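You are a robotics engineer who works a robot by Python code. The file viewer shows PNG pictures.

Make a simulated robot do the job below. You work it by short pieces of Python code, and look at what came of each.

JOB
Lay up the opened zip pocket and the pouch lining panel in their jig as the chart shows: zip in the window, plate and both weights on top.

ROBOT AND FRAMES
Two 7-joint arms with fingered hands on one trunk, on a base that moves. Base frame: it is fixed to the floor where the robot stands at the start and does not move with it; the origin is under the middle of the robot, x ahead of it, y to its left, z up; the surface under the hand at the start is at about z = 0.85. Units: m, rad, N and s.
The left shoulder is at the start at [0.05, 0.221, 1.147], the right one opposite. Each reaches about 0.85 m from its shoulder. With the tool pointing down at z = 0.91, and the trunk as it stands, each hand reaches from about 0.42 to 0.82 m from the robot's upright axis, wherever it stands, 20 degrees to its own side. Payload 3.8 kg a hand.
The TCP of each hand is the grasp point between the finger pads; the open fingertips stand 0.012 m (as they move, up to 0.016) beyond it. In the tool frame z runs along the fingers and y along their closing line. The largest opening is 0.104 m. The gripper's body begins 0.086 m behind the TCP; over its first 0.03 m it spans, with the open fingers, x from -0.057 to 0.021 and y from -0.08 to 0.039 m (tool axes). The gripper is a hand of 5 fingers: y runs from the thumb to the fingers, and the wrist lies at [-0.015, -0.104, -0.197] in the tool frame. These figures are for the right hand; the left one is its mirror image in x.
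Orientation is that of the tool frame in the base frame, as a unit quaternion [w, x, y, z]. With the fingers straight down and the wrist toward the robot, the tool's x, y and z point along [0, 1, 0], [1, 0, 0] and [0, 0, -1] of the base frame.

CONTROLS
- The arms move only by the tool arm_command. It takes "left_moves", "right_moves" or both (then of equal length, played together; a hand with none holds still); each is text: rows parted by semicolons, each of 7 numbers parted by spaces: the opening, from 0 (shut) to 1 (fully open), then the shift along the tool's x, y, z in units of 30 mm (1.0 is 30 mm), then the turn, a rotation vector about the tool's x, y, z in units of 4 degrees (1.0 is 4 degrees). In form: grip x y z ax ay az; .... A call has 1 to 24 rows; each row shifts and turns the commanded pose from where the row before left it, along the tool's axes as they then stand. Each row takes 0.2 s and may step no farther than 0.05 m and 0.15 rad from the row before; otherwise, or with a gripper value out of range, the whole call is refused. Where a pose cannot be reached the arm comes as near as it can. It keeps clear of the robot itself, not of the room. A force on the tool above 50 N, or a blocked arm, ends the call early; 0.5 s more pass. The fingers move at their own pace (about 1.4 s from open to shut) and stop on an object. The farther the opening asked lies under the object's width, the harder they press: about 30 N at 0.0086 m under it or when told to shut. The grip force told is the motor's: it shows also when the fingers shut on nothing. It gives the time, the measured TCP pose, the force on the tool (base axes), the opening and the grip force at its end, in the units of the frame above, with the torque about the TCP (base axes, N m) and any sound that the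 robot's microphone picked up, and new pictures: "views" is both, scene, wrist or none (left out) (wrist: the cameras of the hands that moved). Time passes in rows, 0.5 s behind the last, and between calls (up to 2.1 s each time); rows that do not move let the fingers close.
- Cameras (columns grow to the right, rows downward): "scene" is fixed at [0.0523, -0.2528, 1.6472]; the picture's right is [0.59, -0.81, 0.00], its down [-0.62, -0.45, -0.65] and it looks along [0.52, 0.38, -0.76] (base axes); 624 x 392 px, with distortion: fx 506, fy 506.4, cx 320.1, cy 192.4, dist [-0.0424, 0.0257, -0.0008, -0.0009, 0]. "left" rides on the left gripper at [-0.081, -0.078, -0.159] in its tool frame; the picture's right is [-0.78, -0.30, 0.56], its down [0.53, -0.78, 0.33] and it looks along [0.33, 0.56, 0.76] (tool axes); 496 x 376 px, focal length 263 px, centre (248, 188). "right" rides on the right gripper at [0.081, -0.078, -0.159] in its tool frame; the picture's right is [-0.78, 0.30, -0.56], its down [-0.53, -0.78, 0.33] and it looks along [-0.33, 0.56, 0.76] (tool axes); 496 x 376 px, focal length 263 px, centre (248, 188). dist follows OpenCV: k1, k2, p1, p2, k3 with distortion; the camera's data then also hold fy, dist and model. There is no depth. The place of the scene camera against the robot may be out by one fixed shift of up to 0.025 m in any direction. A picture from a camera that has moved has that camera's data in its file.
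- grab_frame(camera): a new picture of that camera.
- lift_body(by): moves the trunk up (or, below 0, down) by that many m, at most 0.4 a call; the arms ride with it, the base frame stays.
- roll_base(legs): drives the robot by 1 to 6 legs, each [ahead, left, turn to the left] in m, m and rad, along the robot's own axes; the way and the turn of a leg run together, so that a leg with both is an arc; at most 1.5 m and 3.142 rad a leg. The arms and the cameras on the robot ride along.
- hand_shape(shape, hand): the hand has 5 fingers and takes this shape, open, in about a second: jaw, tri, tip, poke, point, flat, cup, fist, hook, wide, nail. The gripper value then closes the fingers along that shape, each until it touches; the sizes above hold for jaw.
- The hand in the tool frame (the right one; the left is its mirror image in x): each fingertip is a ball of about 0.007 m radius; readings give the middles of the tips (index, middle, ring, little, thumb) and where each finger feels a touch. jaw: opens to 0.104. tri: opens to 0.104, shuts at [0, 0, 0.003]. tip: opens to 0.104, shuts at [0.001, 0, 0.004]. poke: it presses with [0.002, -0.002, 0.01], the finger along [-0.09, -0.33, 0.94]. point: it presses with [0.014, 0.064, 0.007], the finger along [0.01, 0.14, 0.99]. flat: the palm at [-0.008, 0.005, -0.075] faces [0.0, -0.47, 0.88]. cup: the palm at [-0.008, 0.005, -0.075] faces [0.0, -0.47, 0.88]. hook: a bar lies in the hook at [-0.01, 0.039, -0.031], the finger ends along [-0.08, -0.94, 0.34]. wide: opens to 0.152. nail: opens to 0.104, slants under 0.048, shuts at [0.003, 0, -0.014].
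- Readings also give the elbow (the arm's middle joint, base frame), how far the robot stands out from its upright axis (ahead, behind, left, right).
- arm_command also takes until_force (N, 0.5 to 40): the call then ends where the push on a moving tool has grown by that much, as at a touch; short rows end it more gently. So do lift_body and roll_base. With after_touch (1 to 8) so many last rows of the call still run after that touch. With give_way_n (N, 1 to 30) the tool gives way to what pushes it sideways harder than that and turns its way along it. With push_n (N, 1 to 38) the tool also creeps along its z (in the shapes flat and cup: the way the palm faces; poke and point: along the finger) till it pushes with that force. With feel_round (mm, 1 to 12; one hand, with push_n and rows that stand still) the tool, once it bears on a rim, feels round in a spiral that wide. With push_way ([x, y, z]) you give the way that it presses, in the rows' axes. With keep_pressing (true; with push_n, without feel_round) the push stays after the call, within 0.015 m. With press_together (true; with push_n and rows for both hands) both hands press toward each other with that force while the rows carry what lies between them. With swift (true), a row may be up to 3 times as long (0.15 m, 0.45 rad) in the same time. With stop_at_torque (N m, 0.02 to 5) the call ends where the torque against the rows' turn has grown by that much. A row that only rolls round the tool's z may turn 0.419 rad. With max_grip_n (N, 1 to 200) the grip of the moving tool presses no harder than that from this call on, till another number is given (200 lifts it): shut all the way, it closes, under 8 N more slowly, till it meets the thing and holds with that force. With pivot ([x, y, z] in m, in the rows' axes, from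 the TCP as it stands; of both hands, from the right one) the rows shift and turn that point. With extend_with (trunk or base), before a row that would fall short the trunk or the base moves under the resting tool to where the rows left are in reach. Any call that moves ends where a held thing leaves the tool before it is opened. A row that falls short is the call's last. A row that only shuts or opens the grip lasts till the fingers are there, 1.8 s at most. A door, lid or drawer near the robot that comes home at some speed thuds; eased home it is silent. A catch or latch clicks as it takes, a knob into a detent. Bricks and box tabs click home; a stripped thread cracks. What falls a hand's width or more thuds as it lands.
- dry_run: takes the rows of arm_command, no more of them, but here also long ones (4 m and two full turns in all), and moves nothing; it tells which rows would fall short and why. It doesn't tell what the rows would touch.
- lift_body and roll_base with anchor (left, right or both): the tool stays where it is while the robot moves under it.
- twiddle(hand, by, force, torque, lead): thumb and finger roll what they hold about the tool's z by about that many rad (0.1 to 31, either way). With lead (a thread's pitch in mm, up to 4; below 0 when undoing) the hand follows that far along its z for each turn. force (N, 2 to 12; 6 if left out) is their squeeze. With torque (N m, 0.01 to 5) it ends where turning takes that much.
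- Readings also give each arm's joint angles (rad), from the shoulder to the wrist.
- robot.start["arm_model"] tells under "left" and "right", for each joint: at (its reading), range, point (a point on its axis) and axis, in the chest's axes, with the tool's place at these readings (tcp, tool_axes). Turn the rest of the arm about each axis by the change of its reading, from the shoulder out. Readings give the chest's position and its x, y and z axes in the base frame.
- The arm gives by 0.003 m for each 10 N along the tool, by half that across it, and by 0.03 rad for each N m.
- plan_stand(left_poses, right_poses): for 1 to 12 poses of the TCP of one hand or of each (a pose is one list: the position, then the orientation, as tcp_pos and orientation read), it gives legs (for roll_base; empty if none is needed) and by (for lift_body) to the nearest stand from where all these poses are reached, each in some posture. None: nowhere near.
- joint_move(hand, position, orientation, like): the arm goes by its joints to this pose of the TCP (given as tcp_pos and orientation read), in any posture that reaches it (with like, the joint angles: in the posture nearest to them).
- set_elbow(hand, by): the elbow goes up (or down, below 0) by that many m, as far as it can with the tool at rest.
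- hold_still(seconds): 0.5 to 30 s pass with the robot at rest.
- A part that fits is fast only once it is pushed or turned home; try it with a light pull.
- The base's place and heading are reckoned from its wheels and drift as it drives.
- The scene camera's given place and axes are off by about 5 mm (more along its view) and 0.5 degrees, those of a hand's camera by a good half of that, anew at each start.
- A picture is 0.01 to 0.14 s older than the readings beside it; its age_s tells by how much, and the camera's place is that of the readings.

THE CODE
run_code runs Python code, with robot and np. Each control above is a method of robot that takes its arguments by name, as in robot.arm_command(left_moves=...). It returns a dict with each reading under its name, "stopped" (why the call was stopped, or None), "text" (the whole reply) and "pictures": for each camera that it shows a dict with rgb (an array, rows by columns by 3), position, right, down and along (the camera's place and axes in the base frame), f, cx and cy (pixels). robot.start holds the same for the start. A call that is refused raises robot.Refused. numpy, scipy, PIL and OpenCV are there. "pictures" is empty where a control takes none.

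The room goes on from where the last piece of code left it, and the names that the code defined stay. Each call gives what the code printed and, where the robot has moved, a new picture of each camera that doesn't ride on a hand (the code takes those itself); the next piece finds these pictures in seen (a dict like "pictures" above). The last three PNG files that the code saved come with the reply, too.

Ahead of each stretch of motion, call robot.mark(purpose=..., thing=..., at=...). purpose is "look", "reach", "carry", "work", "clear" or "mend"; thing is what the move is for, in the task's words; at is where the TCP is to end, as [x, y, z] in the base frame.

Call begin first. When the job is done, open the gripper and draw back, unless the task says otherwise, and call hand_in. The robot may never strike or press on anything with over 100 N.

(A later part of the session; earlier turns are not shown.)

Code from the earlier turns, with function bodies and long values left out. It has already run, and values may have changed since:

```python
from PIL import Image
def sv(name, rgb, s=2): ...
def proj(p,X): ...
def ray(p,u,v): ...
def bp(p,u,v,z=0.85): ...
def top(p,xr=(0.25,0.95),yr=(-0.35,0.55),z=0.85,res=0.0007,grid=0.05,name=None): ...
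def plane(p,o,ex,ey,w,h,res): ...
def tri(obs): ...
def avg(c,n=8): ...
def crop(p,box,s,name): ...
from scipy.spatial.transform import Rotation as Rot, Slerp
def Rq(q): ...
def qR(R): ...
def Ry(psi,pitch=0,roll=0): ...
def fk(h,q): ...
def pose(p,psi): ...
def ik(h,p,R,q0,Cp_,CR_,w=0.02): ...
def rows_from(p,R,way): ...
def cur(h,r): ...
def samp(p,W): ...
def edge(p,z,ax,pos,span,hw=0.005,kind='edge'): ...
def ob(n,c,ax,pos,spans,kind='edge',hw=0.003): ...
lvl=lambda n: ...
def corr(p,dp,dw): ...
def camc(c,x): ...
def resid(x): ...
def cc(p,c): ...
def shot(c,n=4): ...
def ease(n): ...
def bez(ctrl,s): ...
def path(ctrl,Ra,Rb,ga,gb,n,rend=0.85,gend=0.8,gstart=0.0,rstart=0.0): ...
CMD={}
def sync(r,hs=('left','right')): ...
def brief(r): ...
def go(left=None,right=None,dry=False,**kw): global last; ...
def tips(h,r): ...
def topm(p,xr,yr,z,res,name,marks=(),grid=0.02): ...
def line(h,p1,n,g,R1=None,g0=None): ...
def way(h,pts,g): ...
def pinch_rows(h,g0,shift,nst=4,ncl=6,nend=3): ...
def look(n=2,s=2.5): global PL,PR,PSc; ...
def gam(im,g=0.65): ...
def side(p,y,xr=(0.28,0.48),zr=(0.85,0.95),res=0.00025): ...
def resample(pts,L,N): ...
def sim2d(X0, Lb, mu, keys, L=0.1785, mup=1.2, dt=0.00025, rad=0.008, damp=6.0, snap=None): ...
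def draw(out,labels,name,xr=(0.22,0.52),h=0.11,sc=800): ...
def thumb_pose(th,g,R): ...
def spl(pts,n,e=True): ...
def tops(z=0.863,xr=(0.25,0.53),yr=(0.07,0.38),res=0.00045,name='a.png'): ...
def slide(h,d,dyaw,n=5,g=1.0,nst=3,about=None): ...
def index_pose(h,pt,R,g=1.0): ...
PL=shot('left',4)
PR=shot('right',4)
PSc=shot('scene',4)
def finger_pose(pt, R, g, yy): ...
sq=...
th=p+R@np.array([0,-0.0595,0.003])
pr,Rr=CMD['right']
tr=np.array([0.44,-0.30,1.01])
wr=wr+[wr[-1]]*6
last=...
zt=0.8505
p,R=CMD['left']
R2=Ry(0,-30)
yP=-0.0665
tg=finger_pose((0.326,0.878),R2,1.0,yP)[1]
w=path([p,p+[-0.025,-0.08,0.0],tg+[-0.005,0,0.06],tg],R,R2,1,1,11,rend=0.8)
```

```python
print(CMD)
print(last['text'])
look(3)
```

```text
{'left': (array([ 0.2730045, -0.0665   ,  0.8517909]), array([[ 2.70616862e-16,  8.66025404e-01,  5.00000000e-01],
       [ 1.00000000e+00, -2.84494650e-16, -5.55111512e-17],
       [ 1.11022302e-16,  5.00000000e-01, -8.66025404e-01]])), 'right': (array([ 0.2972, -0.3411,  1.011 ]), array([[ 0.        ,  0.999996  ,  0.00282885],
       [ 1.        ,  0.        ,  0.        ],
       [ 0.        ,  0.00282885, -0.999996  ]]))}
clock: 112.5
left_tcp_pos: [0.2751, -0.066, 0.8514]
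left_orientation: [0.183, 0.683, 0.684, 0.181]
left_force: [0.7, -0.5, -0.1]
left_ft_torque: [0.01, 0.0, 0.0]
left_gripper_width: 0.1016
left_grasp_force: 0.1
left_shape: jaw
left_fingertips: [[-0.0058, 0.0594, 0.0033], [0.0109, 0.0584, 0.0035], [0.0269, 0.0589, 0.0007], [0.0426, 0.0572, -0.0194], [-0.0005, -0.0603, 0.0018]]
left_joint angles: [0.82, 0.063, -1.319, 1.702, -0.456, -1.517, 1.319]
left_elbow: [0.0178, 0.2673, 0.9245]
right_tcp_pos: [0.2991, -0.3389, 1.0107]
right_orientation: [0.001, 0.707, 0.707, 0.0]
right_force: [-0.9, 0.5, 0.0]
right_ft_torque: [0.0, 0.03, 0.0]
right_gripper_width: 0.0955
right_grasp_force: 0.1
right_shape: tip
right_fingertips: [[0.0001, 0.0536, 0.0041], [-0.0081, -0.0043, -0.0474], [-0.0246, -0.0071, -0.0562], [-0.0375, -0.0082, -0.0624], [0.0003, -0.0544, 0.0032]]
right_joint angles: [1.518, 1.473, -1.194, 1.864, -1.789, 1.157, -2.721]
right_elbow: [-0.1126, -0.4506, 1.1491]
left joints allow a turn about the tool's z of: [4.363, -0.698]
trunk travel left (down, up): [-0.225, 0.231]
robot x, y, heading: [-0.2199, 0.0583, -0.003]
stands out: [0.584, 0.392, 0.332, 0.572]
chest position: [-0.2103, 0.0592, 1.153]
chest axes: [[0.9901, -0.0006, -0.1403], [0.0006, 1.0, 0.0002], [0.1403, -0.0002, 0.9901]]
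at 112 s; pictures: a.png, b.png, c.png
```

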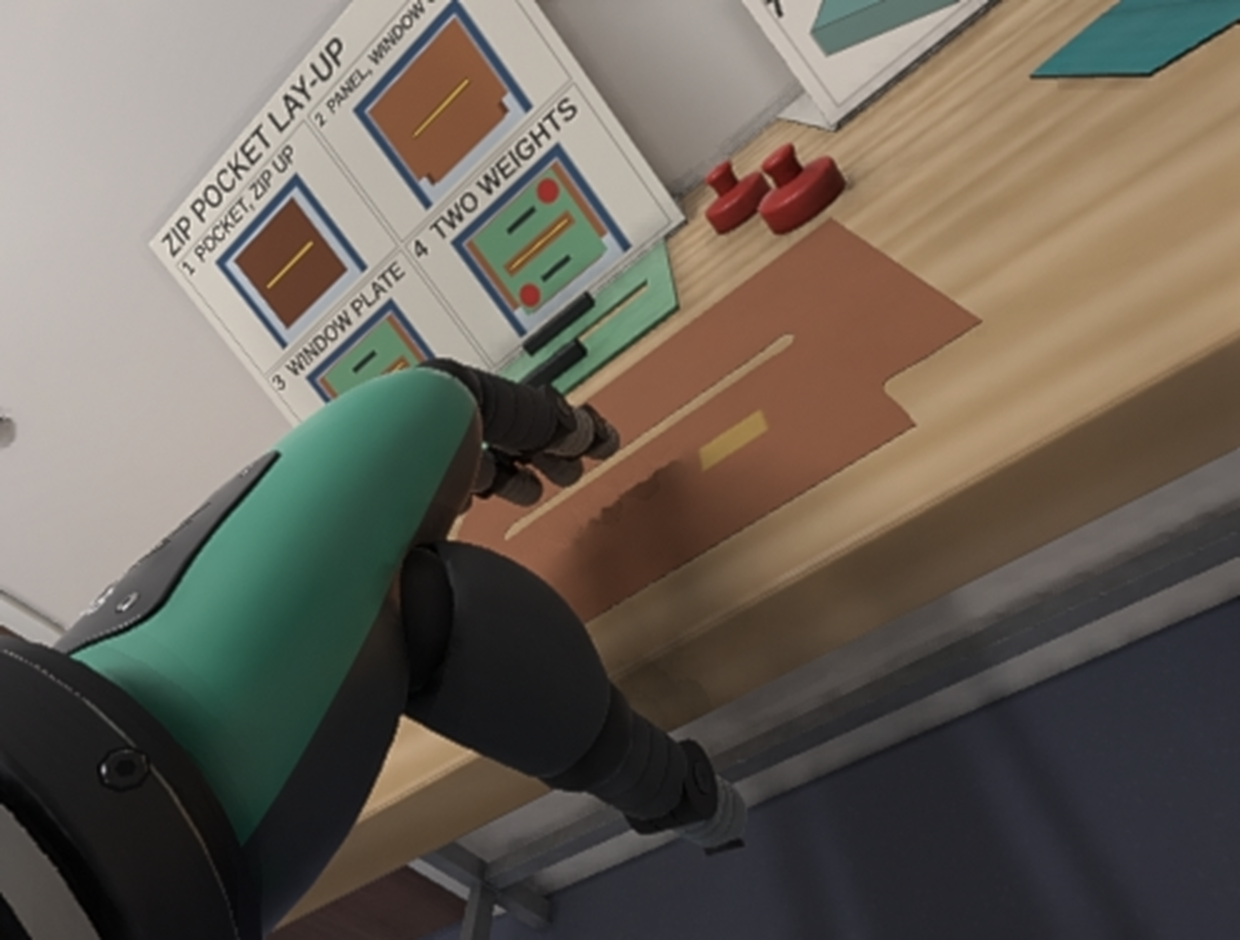

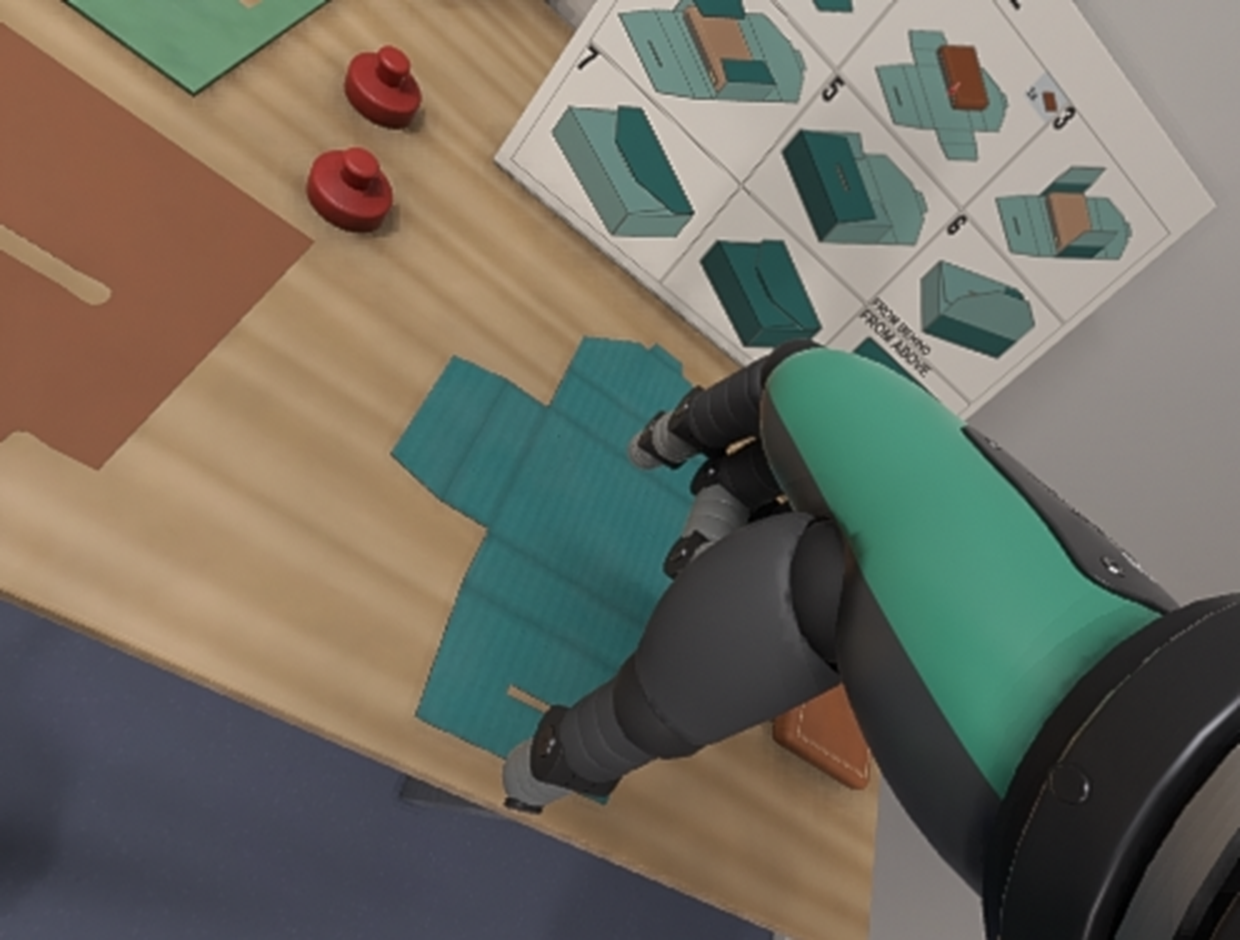

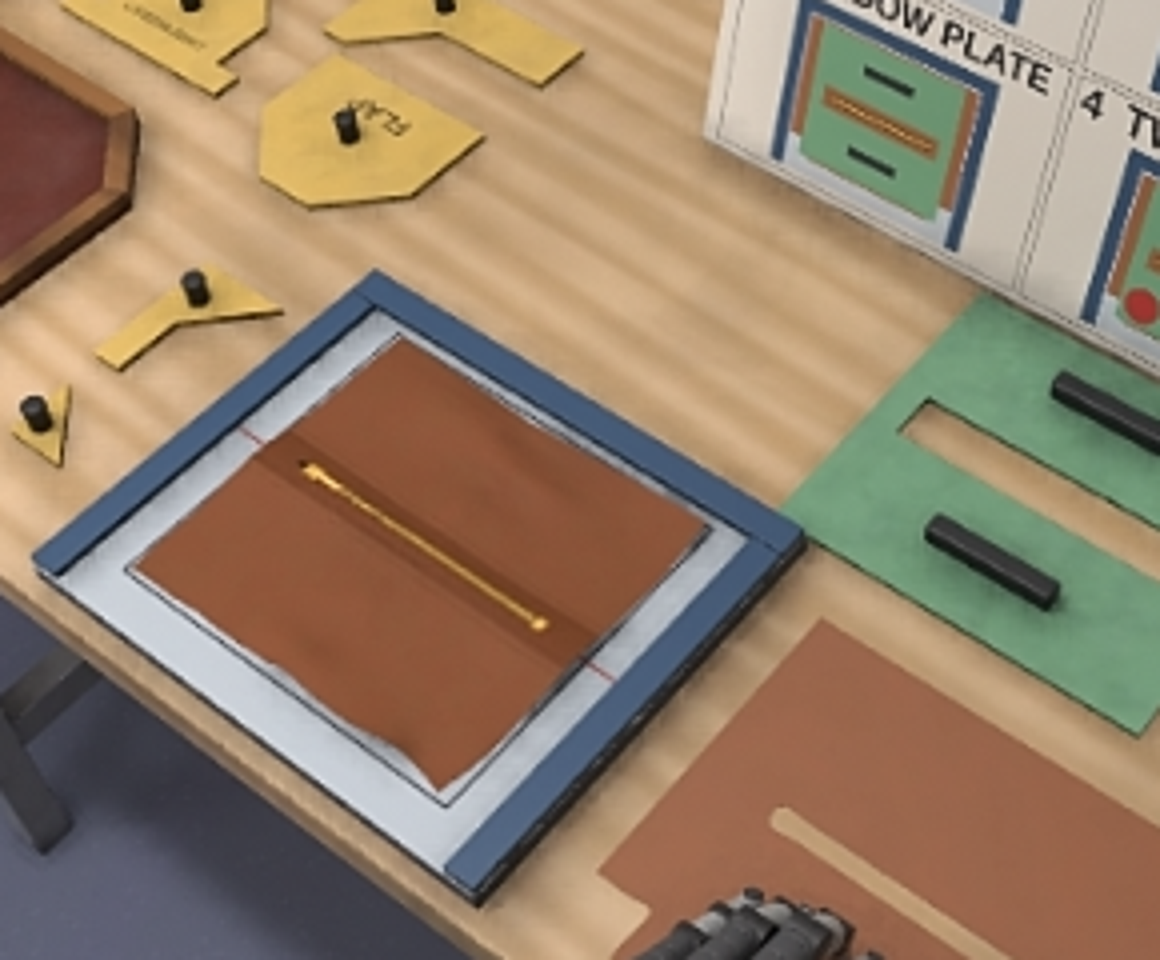

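```python
R30=Ry(0,-30)
tgt=finger_pose((0.326,0.854),R30,1.0,yP)
robot.mark(purpose='reach',thing='lining panel',at=[float(v) for v in tgt[1]])
r=go(left=line('left',tgt[1],5,1.0),until_force=2.0)
print(np.round(tips('left',r),4))
```

```text
stopped: stopped in row 5 (left hand): the force on the tool changed by as much as was asked; the commanded pose now lies on the row's line, as far along as the tool got t 114.2
left [ 0.2744 -0.065   0.8307] yaw 0.0 z [ 0.499 -0.001 -0.867] F [-1.3, -0.6, 1.1] T [0.0, -0.1, -0.01] w 0.1022 gf 0.1
   tips [[-0.0058, 0.0594, 0.0033], [0.011, 0.0595, 0.0042], [0.0269, 0.0589, 0.0007], [0.0426, 0.0572, -0.0194], [-0.0003, -0.0583, 0.0016]] q [0.81, 0.066, -1.349, 1.662, -0.475, -1.487, 1.367]
right [ 0.299  -0.3389  1.0106] yaw 0.0 z [ 0.  0. -1.] F [0.0, -0.6, 0.1] T [-0.01, 0.02, 0.0] w 0.0955 gf 0.1
   tips [[0.0001, 0.0536, 0.0041], [-0.0081, -0.0043, -0.0474], [-0.0246, -0.0071, -0.0562], [-0.0375, -0.0082, -0.0624], [0.0003, -0.0544, 0.0032]] q [1.518, 1.473, -1.192, 1.864, -1.789, 1.157, -2.721]
   left joints allow a turn about the tool's z of [3.84, -0.698]
   stopped in row 5 (left hand) the force on the tool changed by as much as was asked; the commanded pose now lies on the row's line, as far along as the tool got
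[[ 0.3275 -0.0708  0.8575]
 [ 0.3281 -0.054   0.8567]
 [ 0.3258 -0.0381  0.8594]
 [ 0.3143 -0.0224  0.876 ]
 [ 0.2247 -0.0653  0.8002]]
at 114 s; pictures: scene
```

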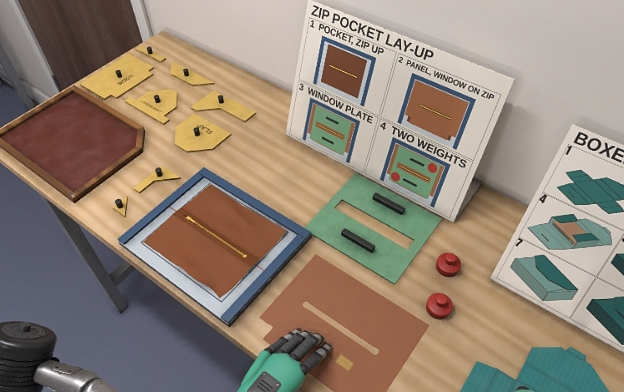

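```python
p,R=CMD['left']; CMD['left']=(p,R)
w=slide('left',(-0.066,0),0,n=9,g=1.0,nst=3)
robot.mark(purpose='work',thing='lining panel',at=[float(v) for v in w[-1][1]])
r=go(left=w,push_n=2.5,push_way=[0,-0.5,0.866])
print(np.round(tips('left',r),4))
look(3)
sv('c.png',PSc['rgb'],2)
```

```text
stopped: None t 117.0
left [ 0.2064 -0.0654  0.8304] yaw -0.0 z [ 0.501 -0.004 -0.865] F [0.9, 0.5, 3.3] T [0.02, -0.15, -0.02] w 0.1022 gf 0.1
   tips [[-0.0058, 0.0594, 0.0033], [0.0103, 0.0591, 0.0044], [0.0269, 0.0589, 0.0007], [0.0426, 0.0572, -0.0194], [-0.0003, -0.0583, 0.0016]] q [0.716, 0.084, -1.426, 1.817, -0.578, -1.625, 1.365]
right [ 0.2988 -0.3389  1.0109] yaw 0.0 z [ 0.001 -0.001 -1.   ] F [0.4, -0.3, -0.1] T [0.04, -0.02, -0.01] w 0.0955 gf 0.0
   tips [[0.0001, 0.0536, 0.0041], [-0.0081, -0.0043, -0.0474], [-0.0246, -0.0071, -0.0562], [-0.0375, -0.0082, -0.0624], [0.0003, -0.0544, 0.0032]] q [1.518, 1.473, -1.192, 1.864, -1.789, 1.157, -2.721]
   left joints allow a turn about the tool's z of [4.887, -0.698]
[[ 0.2594 -0.0712  0.8574]
 [ 0.2598 -0.0551  0.8562]
 [ 0.2578 -0.0385  0.8592]
 [ 0.2463 -0.0227  0.8757]
 [ 0.1568 -0.0657  0.7998]]
at 117 s; pictures: scene, a.png, b.png, c.png
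```

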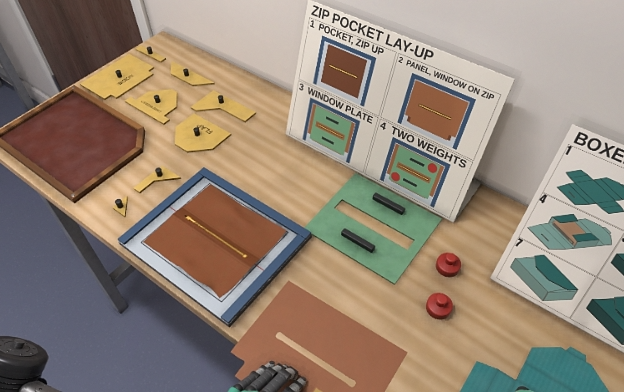

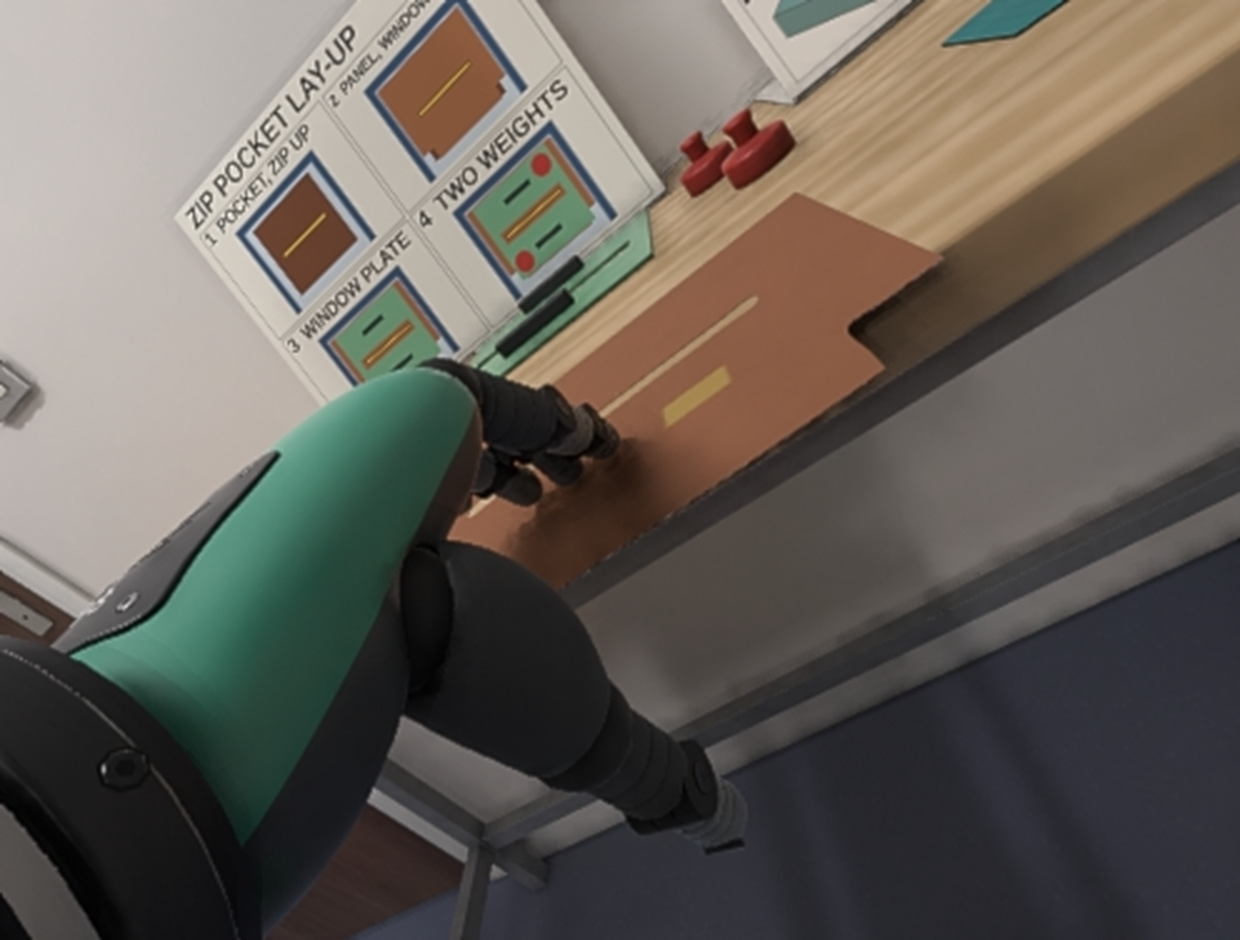

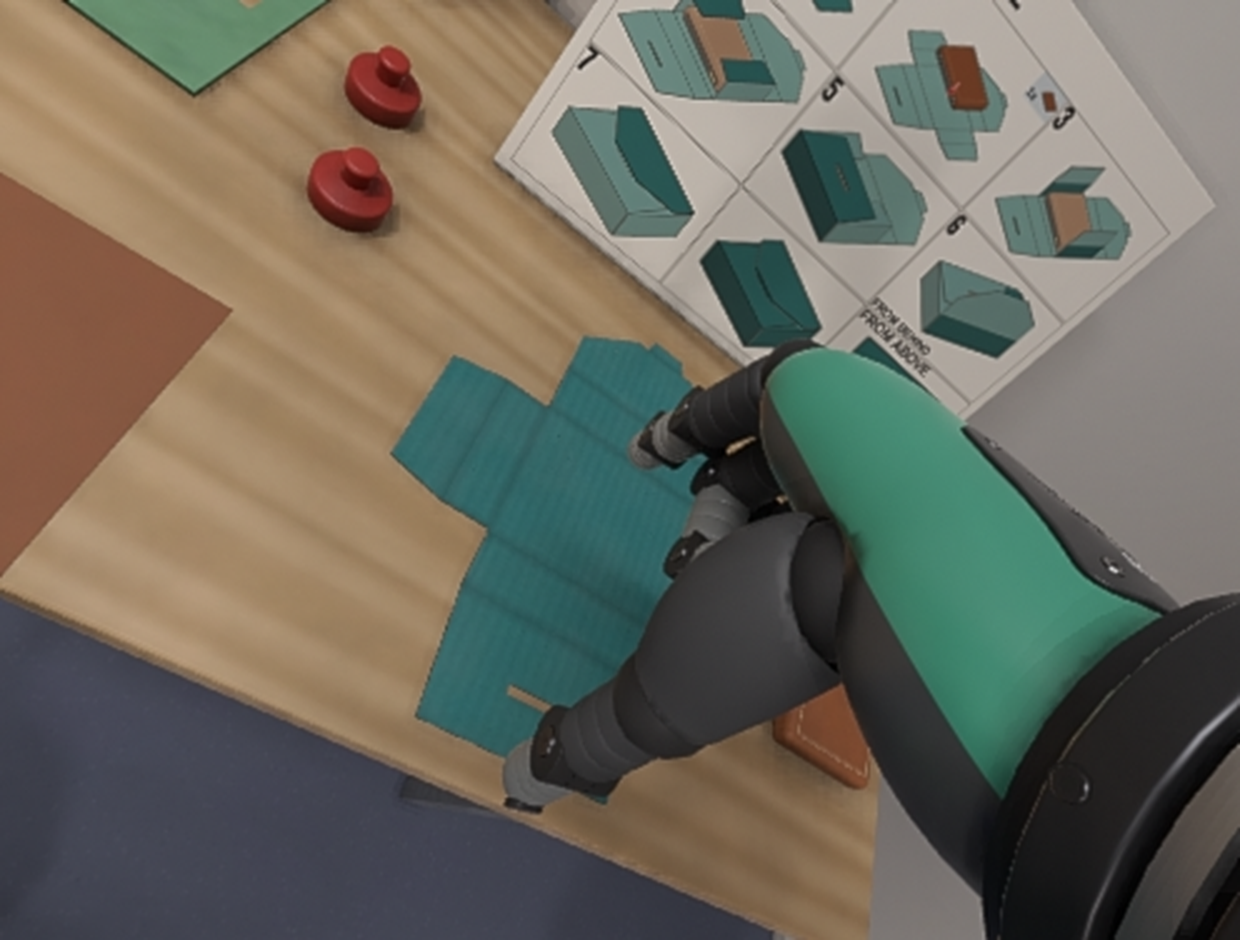

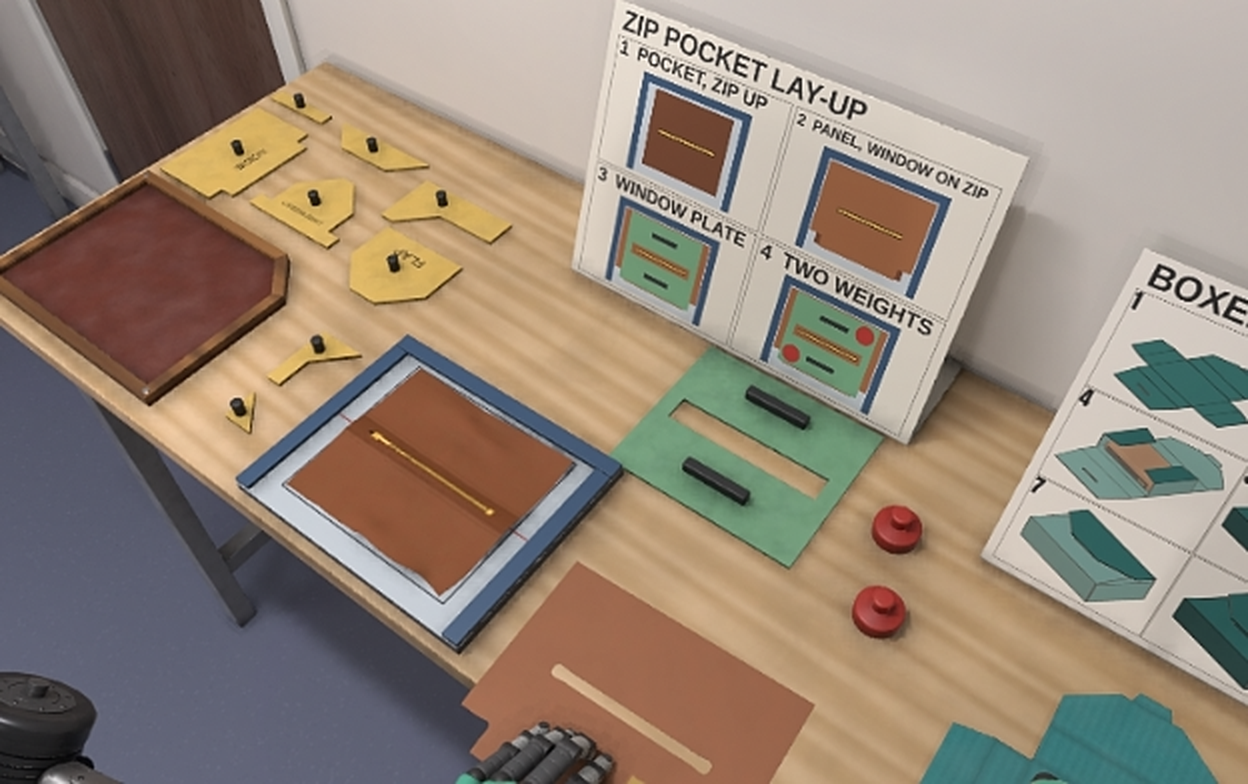

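```python
a=topm(PL,(0.18,0.44),(-0.22,0.09),0.851,0.0005,None); b=topm(PSc,(0.18,0.44),(-0.22,0.09),0.851,0.0005,None)
Image.fromarray(np.hstack([a,b])).save('a.png')
for nm,p in (('L',PL),('S',PSc),('R',PR)):
    print(nm,[edge(p,0.851,'x',0.405,s,0.012) for s in ((-0.18,-0.16),(-0.12,-0.1),(-0.05,-0.03),(0.02,0.045))],[edge(p,0.851,'y',y,(0.33,0.39),0.012) for y in (-0.184,0.054)])
print(tri([(PL,886/2.5,370/2.5),(PL,886/2.5,370.1/2.5)]) if 0 else '')
for zz in (0.851,0.847,0.843,0.84): print(zz,bp(PL,886/2.5,370/2.5,zz),bp(PL,943/2.5,258/2.5,zz),bp(PL,848/2.5,328/2.5,zz))
```

```text
L [np.float64(0.3956), np.float64(0.39390000000000003), np.float64(0.393), np.float64(0.39699999999999996)] [np.float64(-0.18040000000000012), np.float64(0.052599999999999925)]
S [np.float64(0.40169999999999995), np.float64(0.3994), np.float64(0.3964), np.float64(0.3932)] [None, np.float64(0.05879999999999989)]
R [np.float64(0.40109999999999996), np.float64(0.39859999999999995), None, None] [np.float64(-0.18270000000000008), None]

0.851 [ 0.20476827 -0.15668002  0.851     ] [ 0.23813368 -0.1848444   0.851     ] [ 0.23527979 -0.15653045  0.851     ]
0.847 [ 0.21190737 -0.15718466  0.847     ] [ 0.24694662 -0.18676196  0.847     ] [ 0.24394956 -0.15702758  0.847     ]
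0.843 [ 0.21904647 -0.1576893   0.843     ] [ 0.25575955 -0.18867952  0.843     ] [ 0.25261933 -0.15752472  0.843     ]
0.84 [ 0.22440079 -0.15806778  0.84      ] [ 0.26236926 -0.19011769  0.84      ] [ 0.25912166 -0.15789757  0.84      ]
at 117 s; pictures: a.png
```

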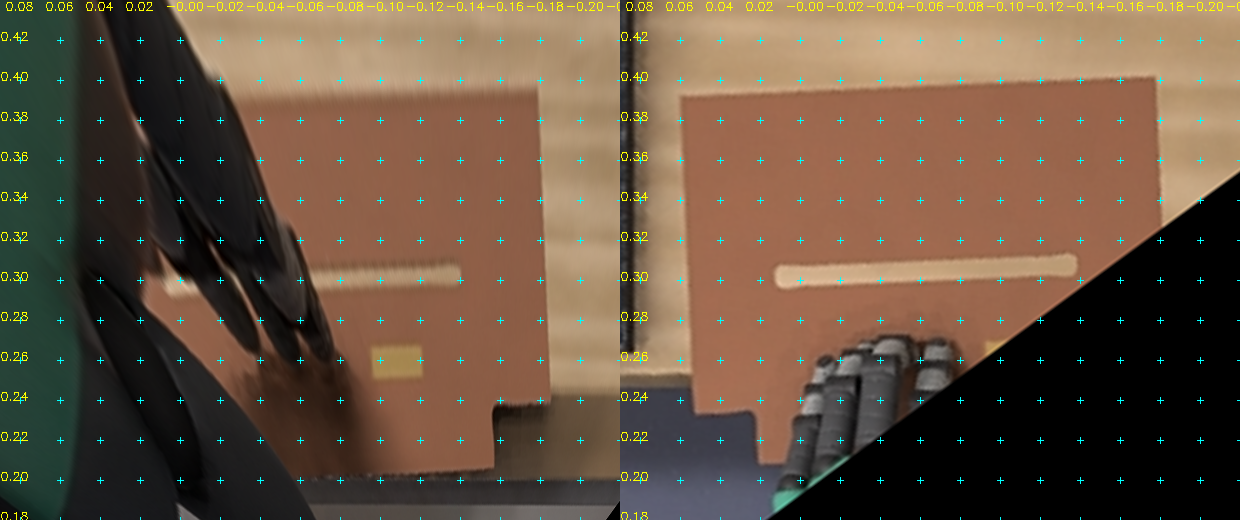

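```python
sync(last,('left',))
yy=CMD['left'][0][1]; print(CMD['left'])
w=[]
gs=[0.9,0.78,0.66,0.54,0.42,0.31,0.22,0.15,0.09,0.04,0.0,0.0,0.0,0.0]
ps=[-31,-32.5,-34,-35,-35,-35,-34,-32,-29.5,-27,-25,-25,-25,-25]
xs=[0.2595,0.2595,0.2595,0.2595,0.2593,0.259,0.2587,0.2583,0.258,0.2575,0.257,0.257,0.257,0.257]
zs=[0.857,0.8572,0.8574,0.8575,0.8575,0.8575,0.8575,0.8577,0.858,0.859,0.860,0.861,0.861,0.861]
for g,pi,x,z_ in zip(gs,ps,xs,zs): w.append(finger_pose((x,z_),Ry(0,pi),g,yy))
print(np.round([a[1] for a in w],4))
ok=go(left=w,dry=True)
if ok:
    robot.mark(purpose='reach',thing='lining panel',at=[float(v) for v in w[-1][1]])
    r=go(left=w,max_grip_n=14)
    print(np.round(tips('left',r),4))
    look(3); sv('c.png',PSc['rgb'],2)
```

```text
(array([ 0.2064, -0.0654,  0.8304]), array([[ 2.46856237e-03,  8.65170047e-01,  5.01472528e-01],
       [ 9.99989990e-01, -2.64274317e-04, -4.46663637e-03],
       [-3.73187368e-03,  5.01478535e-01, -8.65162038e-01]]))
[[ 0.2114 -0.0654  0.8325]
 [ 0.2173 -0.0654  0.8349]
 [ 0.2231 -0.0654  0.8374]
 [ 0.2286 -0.0654  0.8405]
 [ 0.2335 -0.0654  0.8441]
 [ 0.2379 -0.0654  0.8474]
 [ 0.2413 -0.0654  0.8503]
 [ 0.2437 -0.0654  0.8531]
 [ 0.246  -0.0654  0.8556]
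 [ 0.2477 -0.0654  0.8583]
 [ 0.249  -0.0654  0.8605]
 [ 0.249  -0.0654  0.8615]
 [ 0.249  -0.0654  0.8615]
 [ 0.249  -0.0654  0.8615]]
every row is in reach
stopped: None t 120.3
left [ 0.2507 -0.0656  0.8616] yaw -0.1 z [ 0.422 -0.    -0.906] F [-0.7, -0.4, 4.1] T [0.0, -0.01, -0.01] w 0.0001 gf 13.6
   tips [[-0.0058, 0.0043, 0.0044], [0.011, 0.0026, 0.0049], [0.0269, -0.0004, 0.0009], [0.0431, 0.002, -0.0124], [0.0013, -0.0063, 0.0036]] q [0.792, 0.042, -1.278, 1.777, -0.396, -1.602, 1.237]
right [ 0.2988 -0.3388  1.0107] yaw 0.0 z [ 0.001 -0.001 -1.   ] F [0.6, 0.4, 0.3] T [0.0, 0.02, -0.01] w 0.0955 gf 0.2
   tips [[0.0001, 0.0536, 0.0041], [-0.0081, -0.0043, -0.0474], [-0.0246, -0.0071, -0.0562], [-0.0375, -0.0082, -0.0624], [0.0003, -0.0544, 0.0032]] q [1.518, 1.473, -1.194, 1.864, -1.789, 1.157, -2.721]
   left_mean force [0.27, -0.3, 2.99]
   right_mean force [-0.24, -0.03, -0.22]
   left joints allow a turn about the tool's z of [4.363, -0.698]
[[ 0.2564 -0.0714  0.8594]
 [ 0.2551 -0.0546  0.8583]
 [ 0.2508 -0.0387  0.8606]
 [ 0.2473 -0.0225  0.8737]
 [ 0.2465 -0.0643  0.8557]]
at 120 s; pictures: scene, a.png, b.png, c.png
```

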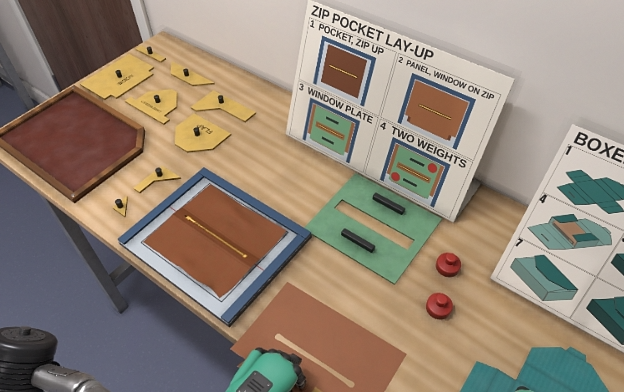

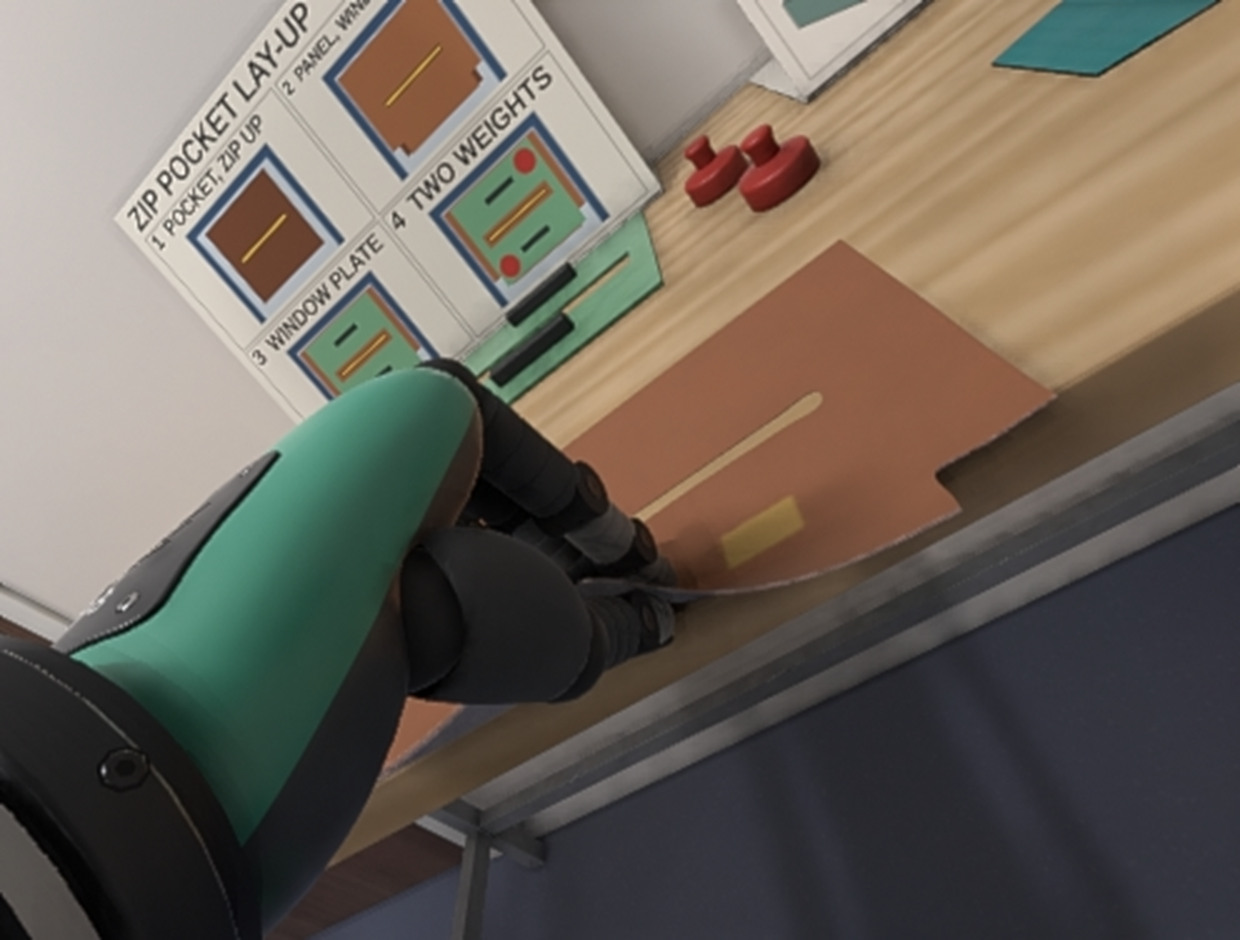

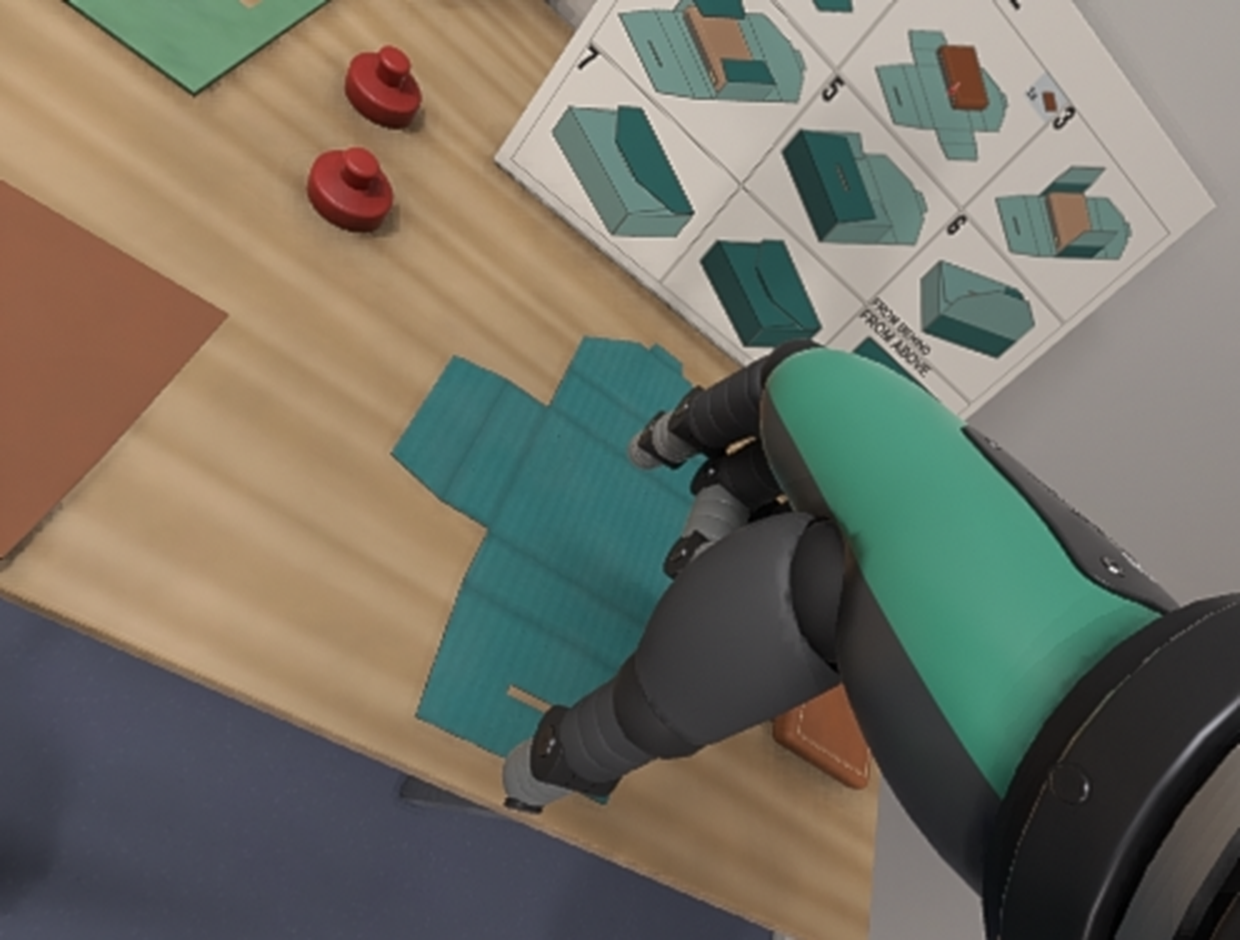

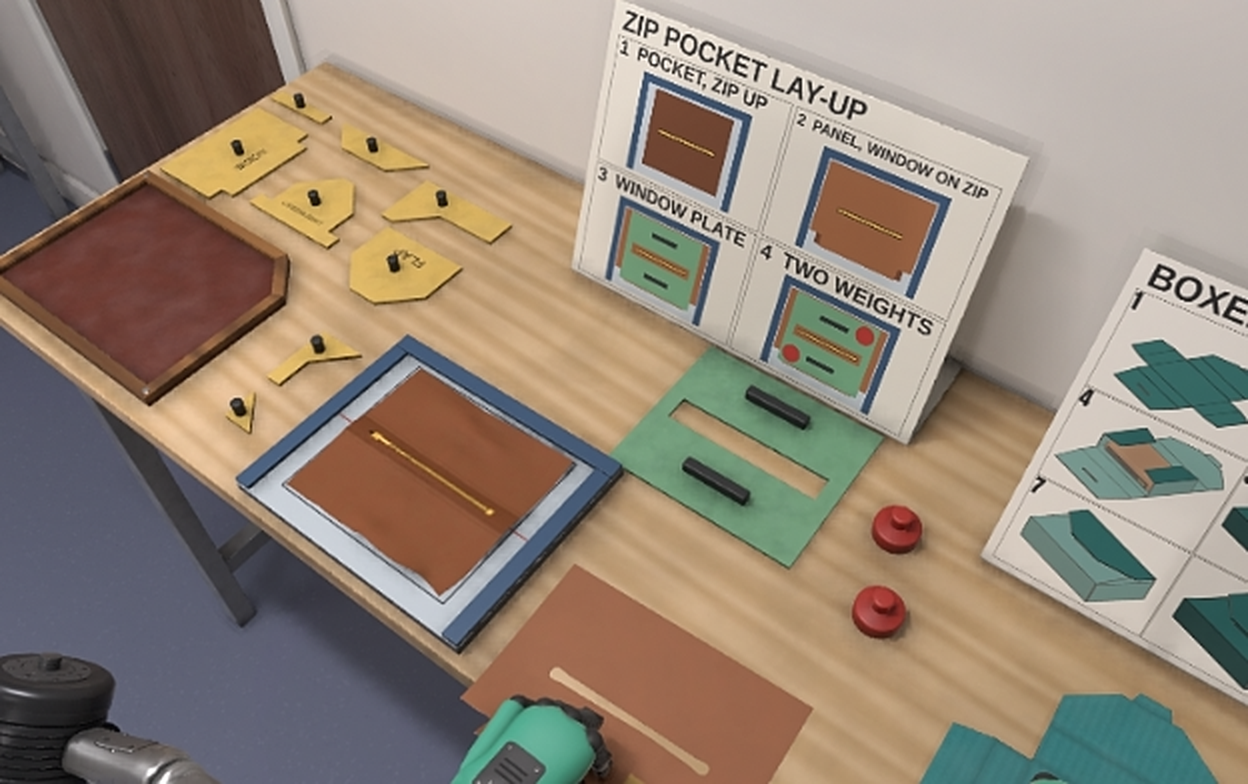

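```python
p,R=CMD['left']
pts=spl([p,(0.256,-0.0654,0.90),(0.285,-0.064,0.965),(0.325,-0.055,1.015),(0.36,-0.03,1.04)],13)
sl=Slerp([0,1],Rot.from_matrix([R,Ry(-2,-30)]))
w=[(0.0,q,sl(min(1,(k+1)/10)).as_matrix()) for k,q in enumerate(pts)]
ok=go(left=w,dry=True)
if ok:
    robot.mark(purpose='carry',thing='lining panel',at=[float(v) for v in w[-1][1]])
    r=go(left=w)
    look(3); sv('c.png',PSc['rgb'],2)
```

```text
every row is in reach
stopped: None t 123.5
left [ 0.363 -0.031  1.039] yaw -2.1 z [ 0.497 -0.014 -0.867] F [-0.5, 0.3, 0.3] T [0.0, 0.03, 0.0] w 0.0001 gf 13.8
   tips [[-0.0075, 0.0024, 0.004], [0.0103, 0.0033, 0.005], [0.0269, -0.0004, 0.0009], [0.0431, 0.002, -0.0124], [0.0004, -0.0048, 0.0041]] q [1.093, 0.007, -0.948, 1.717, -0.152, -1.562, 0.92]
right [ 0.2991 -0.339   1.0106] yaw 0.0 z [ 0.  0. -1.] F [0.3, 0.6, 0.0] T [0.06, -0.01, 0.01] w 0.0955 gf 0.0
   tips [[0.0001, 0.0536, 0.0041], [-0.0081, -0.0043, -0.0474], [-0.0246, -0.0071, -0.0562], [-0.0375, -0.0082, -0.0624], [0.0003, -0.0544, 0.0032]] q [1.518, 1.473, -1.194, 1.864, -1.789, 1.157, -2.721]
   left joints allow a turn about the tool's z of [2.967, -1.047]
at 124 s; pictures: scene, a.png, b.png, c.png
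```

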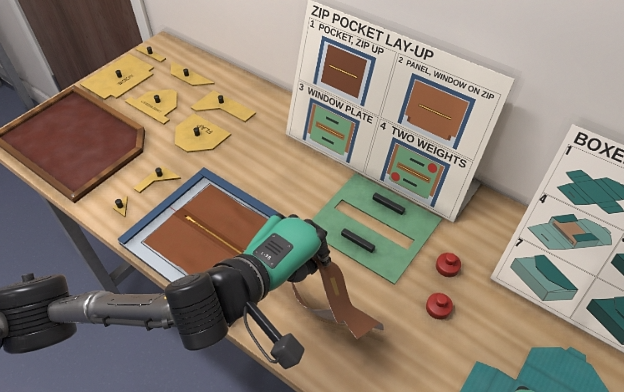

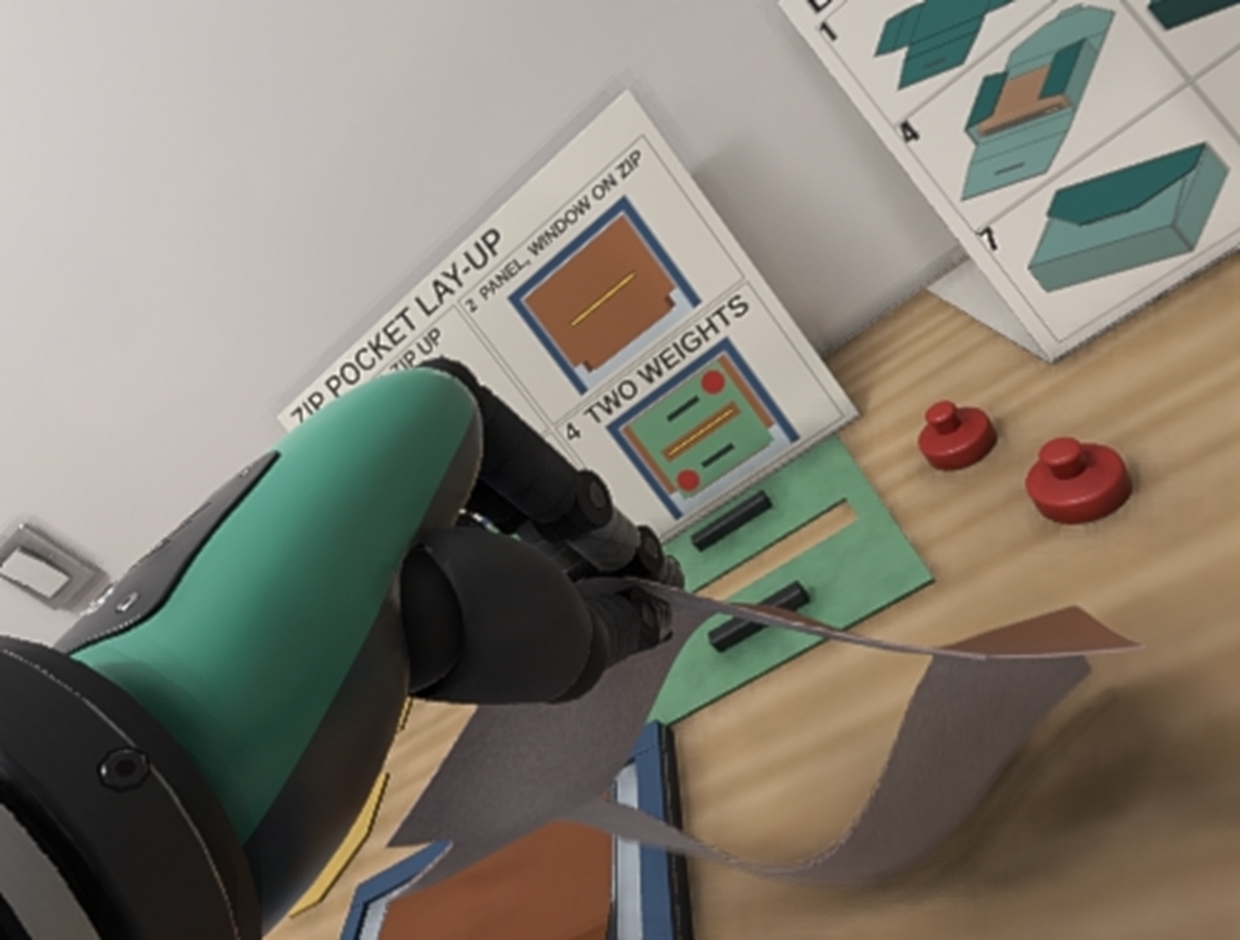

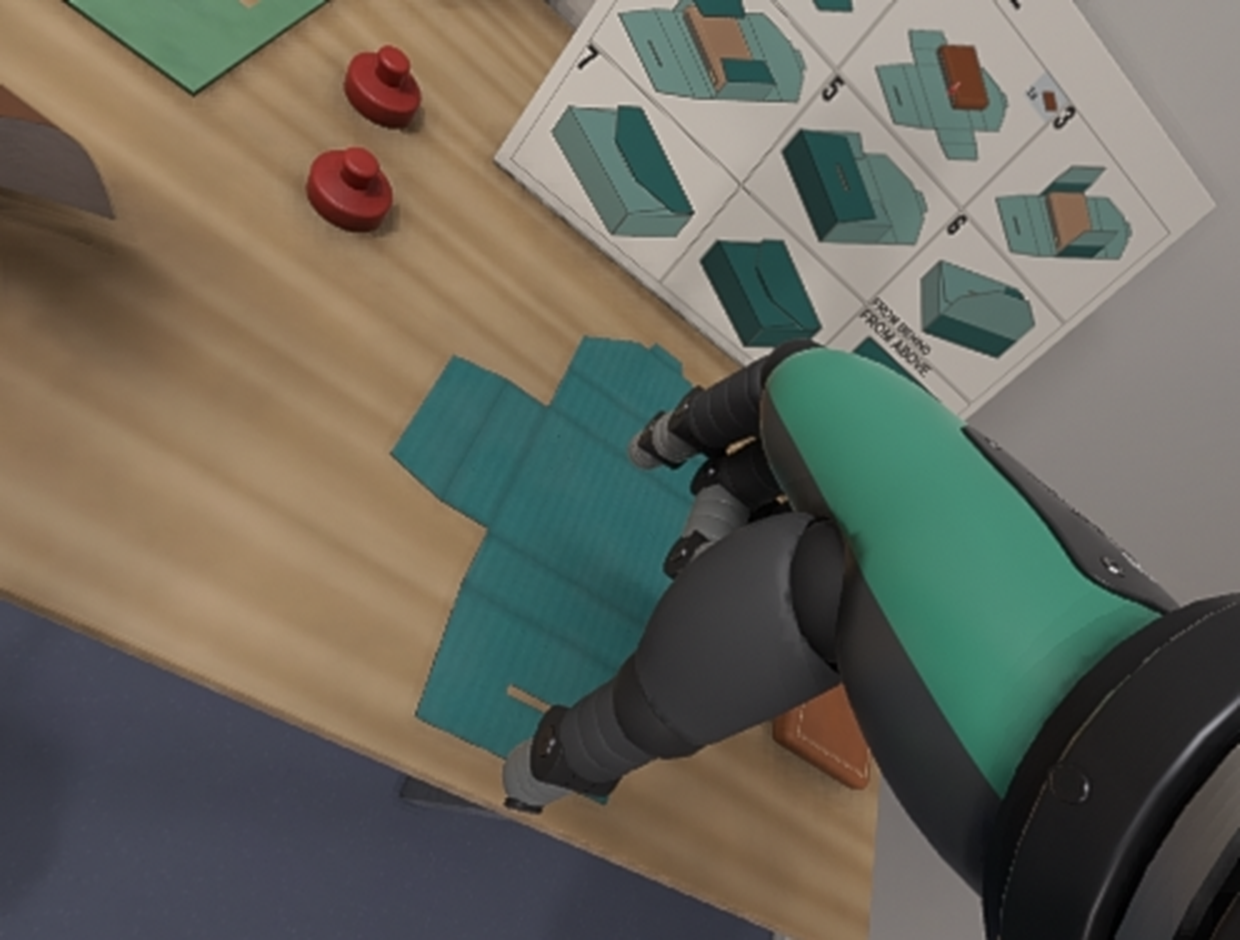

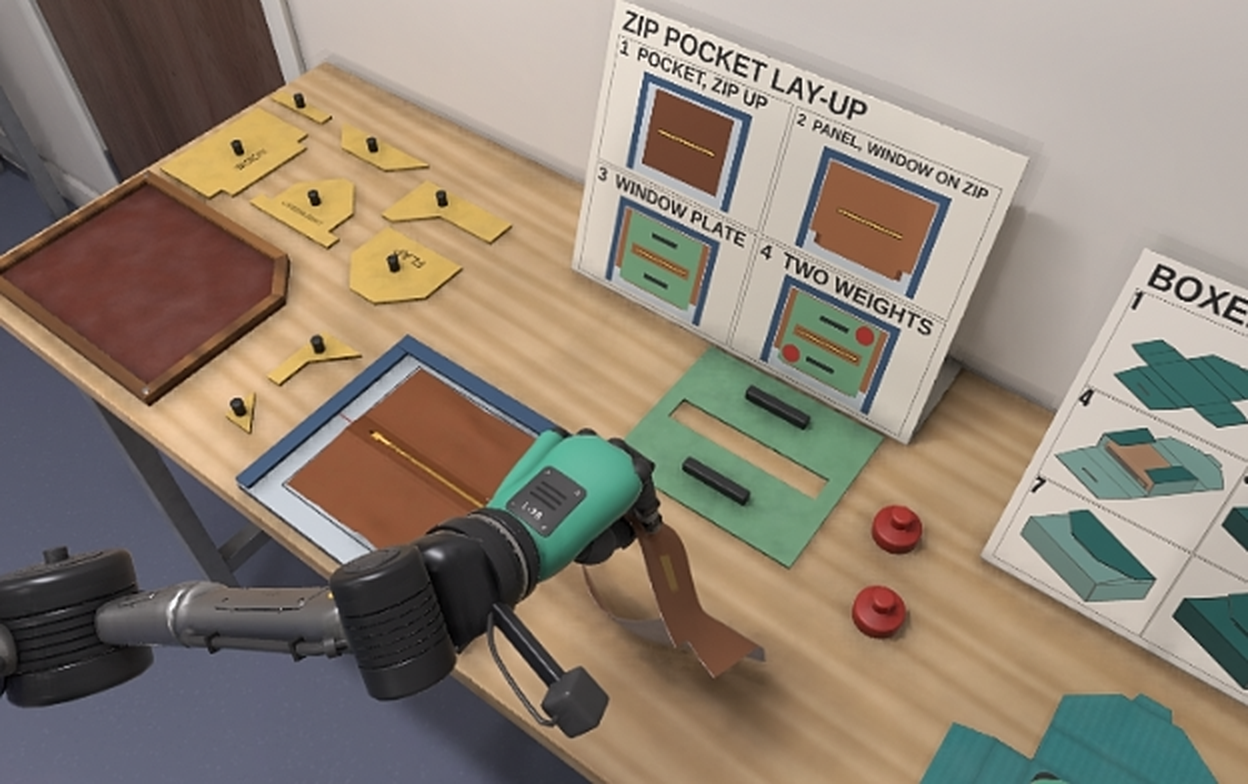

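```python
PL=shot('left',4); PR=shot('right',4); PSc=shot('scene',6)
crop(PSc,(270,230,400,350),8,'a.png'); 
im=gam(PL['rgb']); Image.fromarray(im[200:376,130:496]).resize((366*4,176*4),Image.BICUBIC).save('b.png')
im=gam(PR['rgb']); Image.fromarray(im[0:160,0:120]).resize((120*6,160*6),Image.BICUBIC).save('c.png')
```

```text
at 125 s; pictures: a.png, b.png, c.png
```

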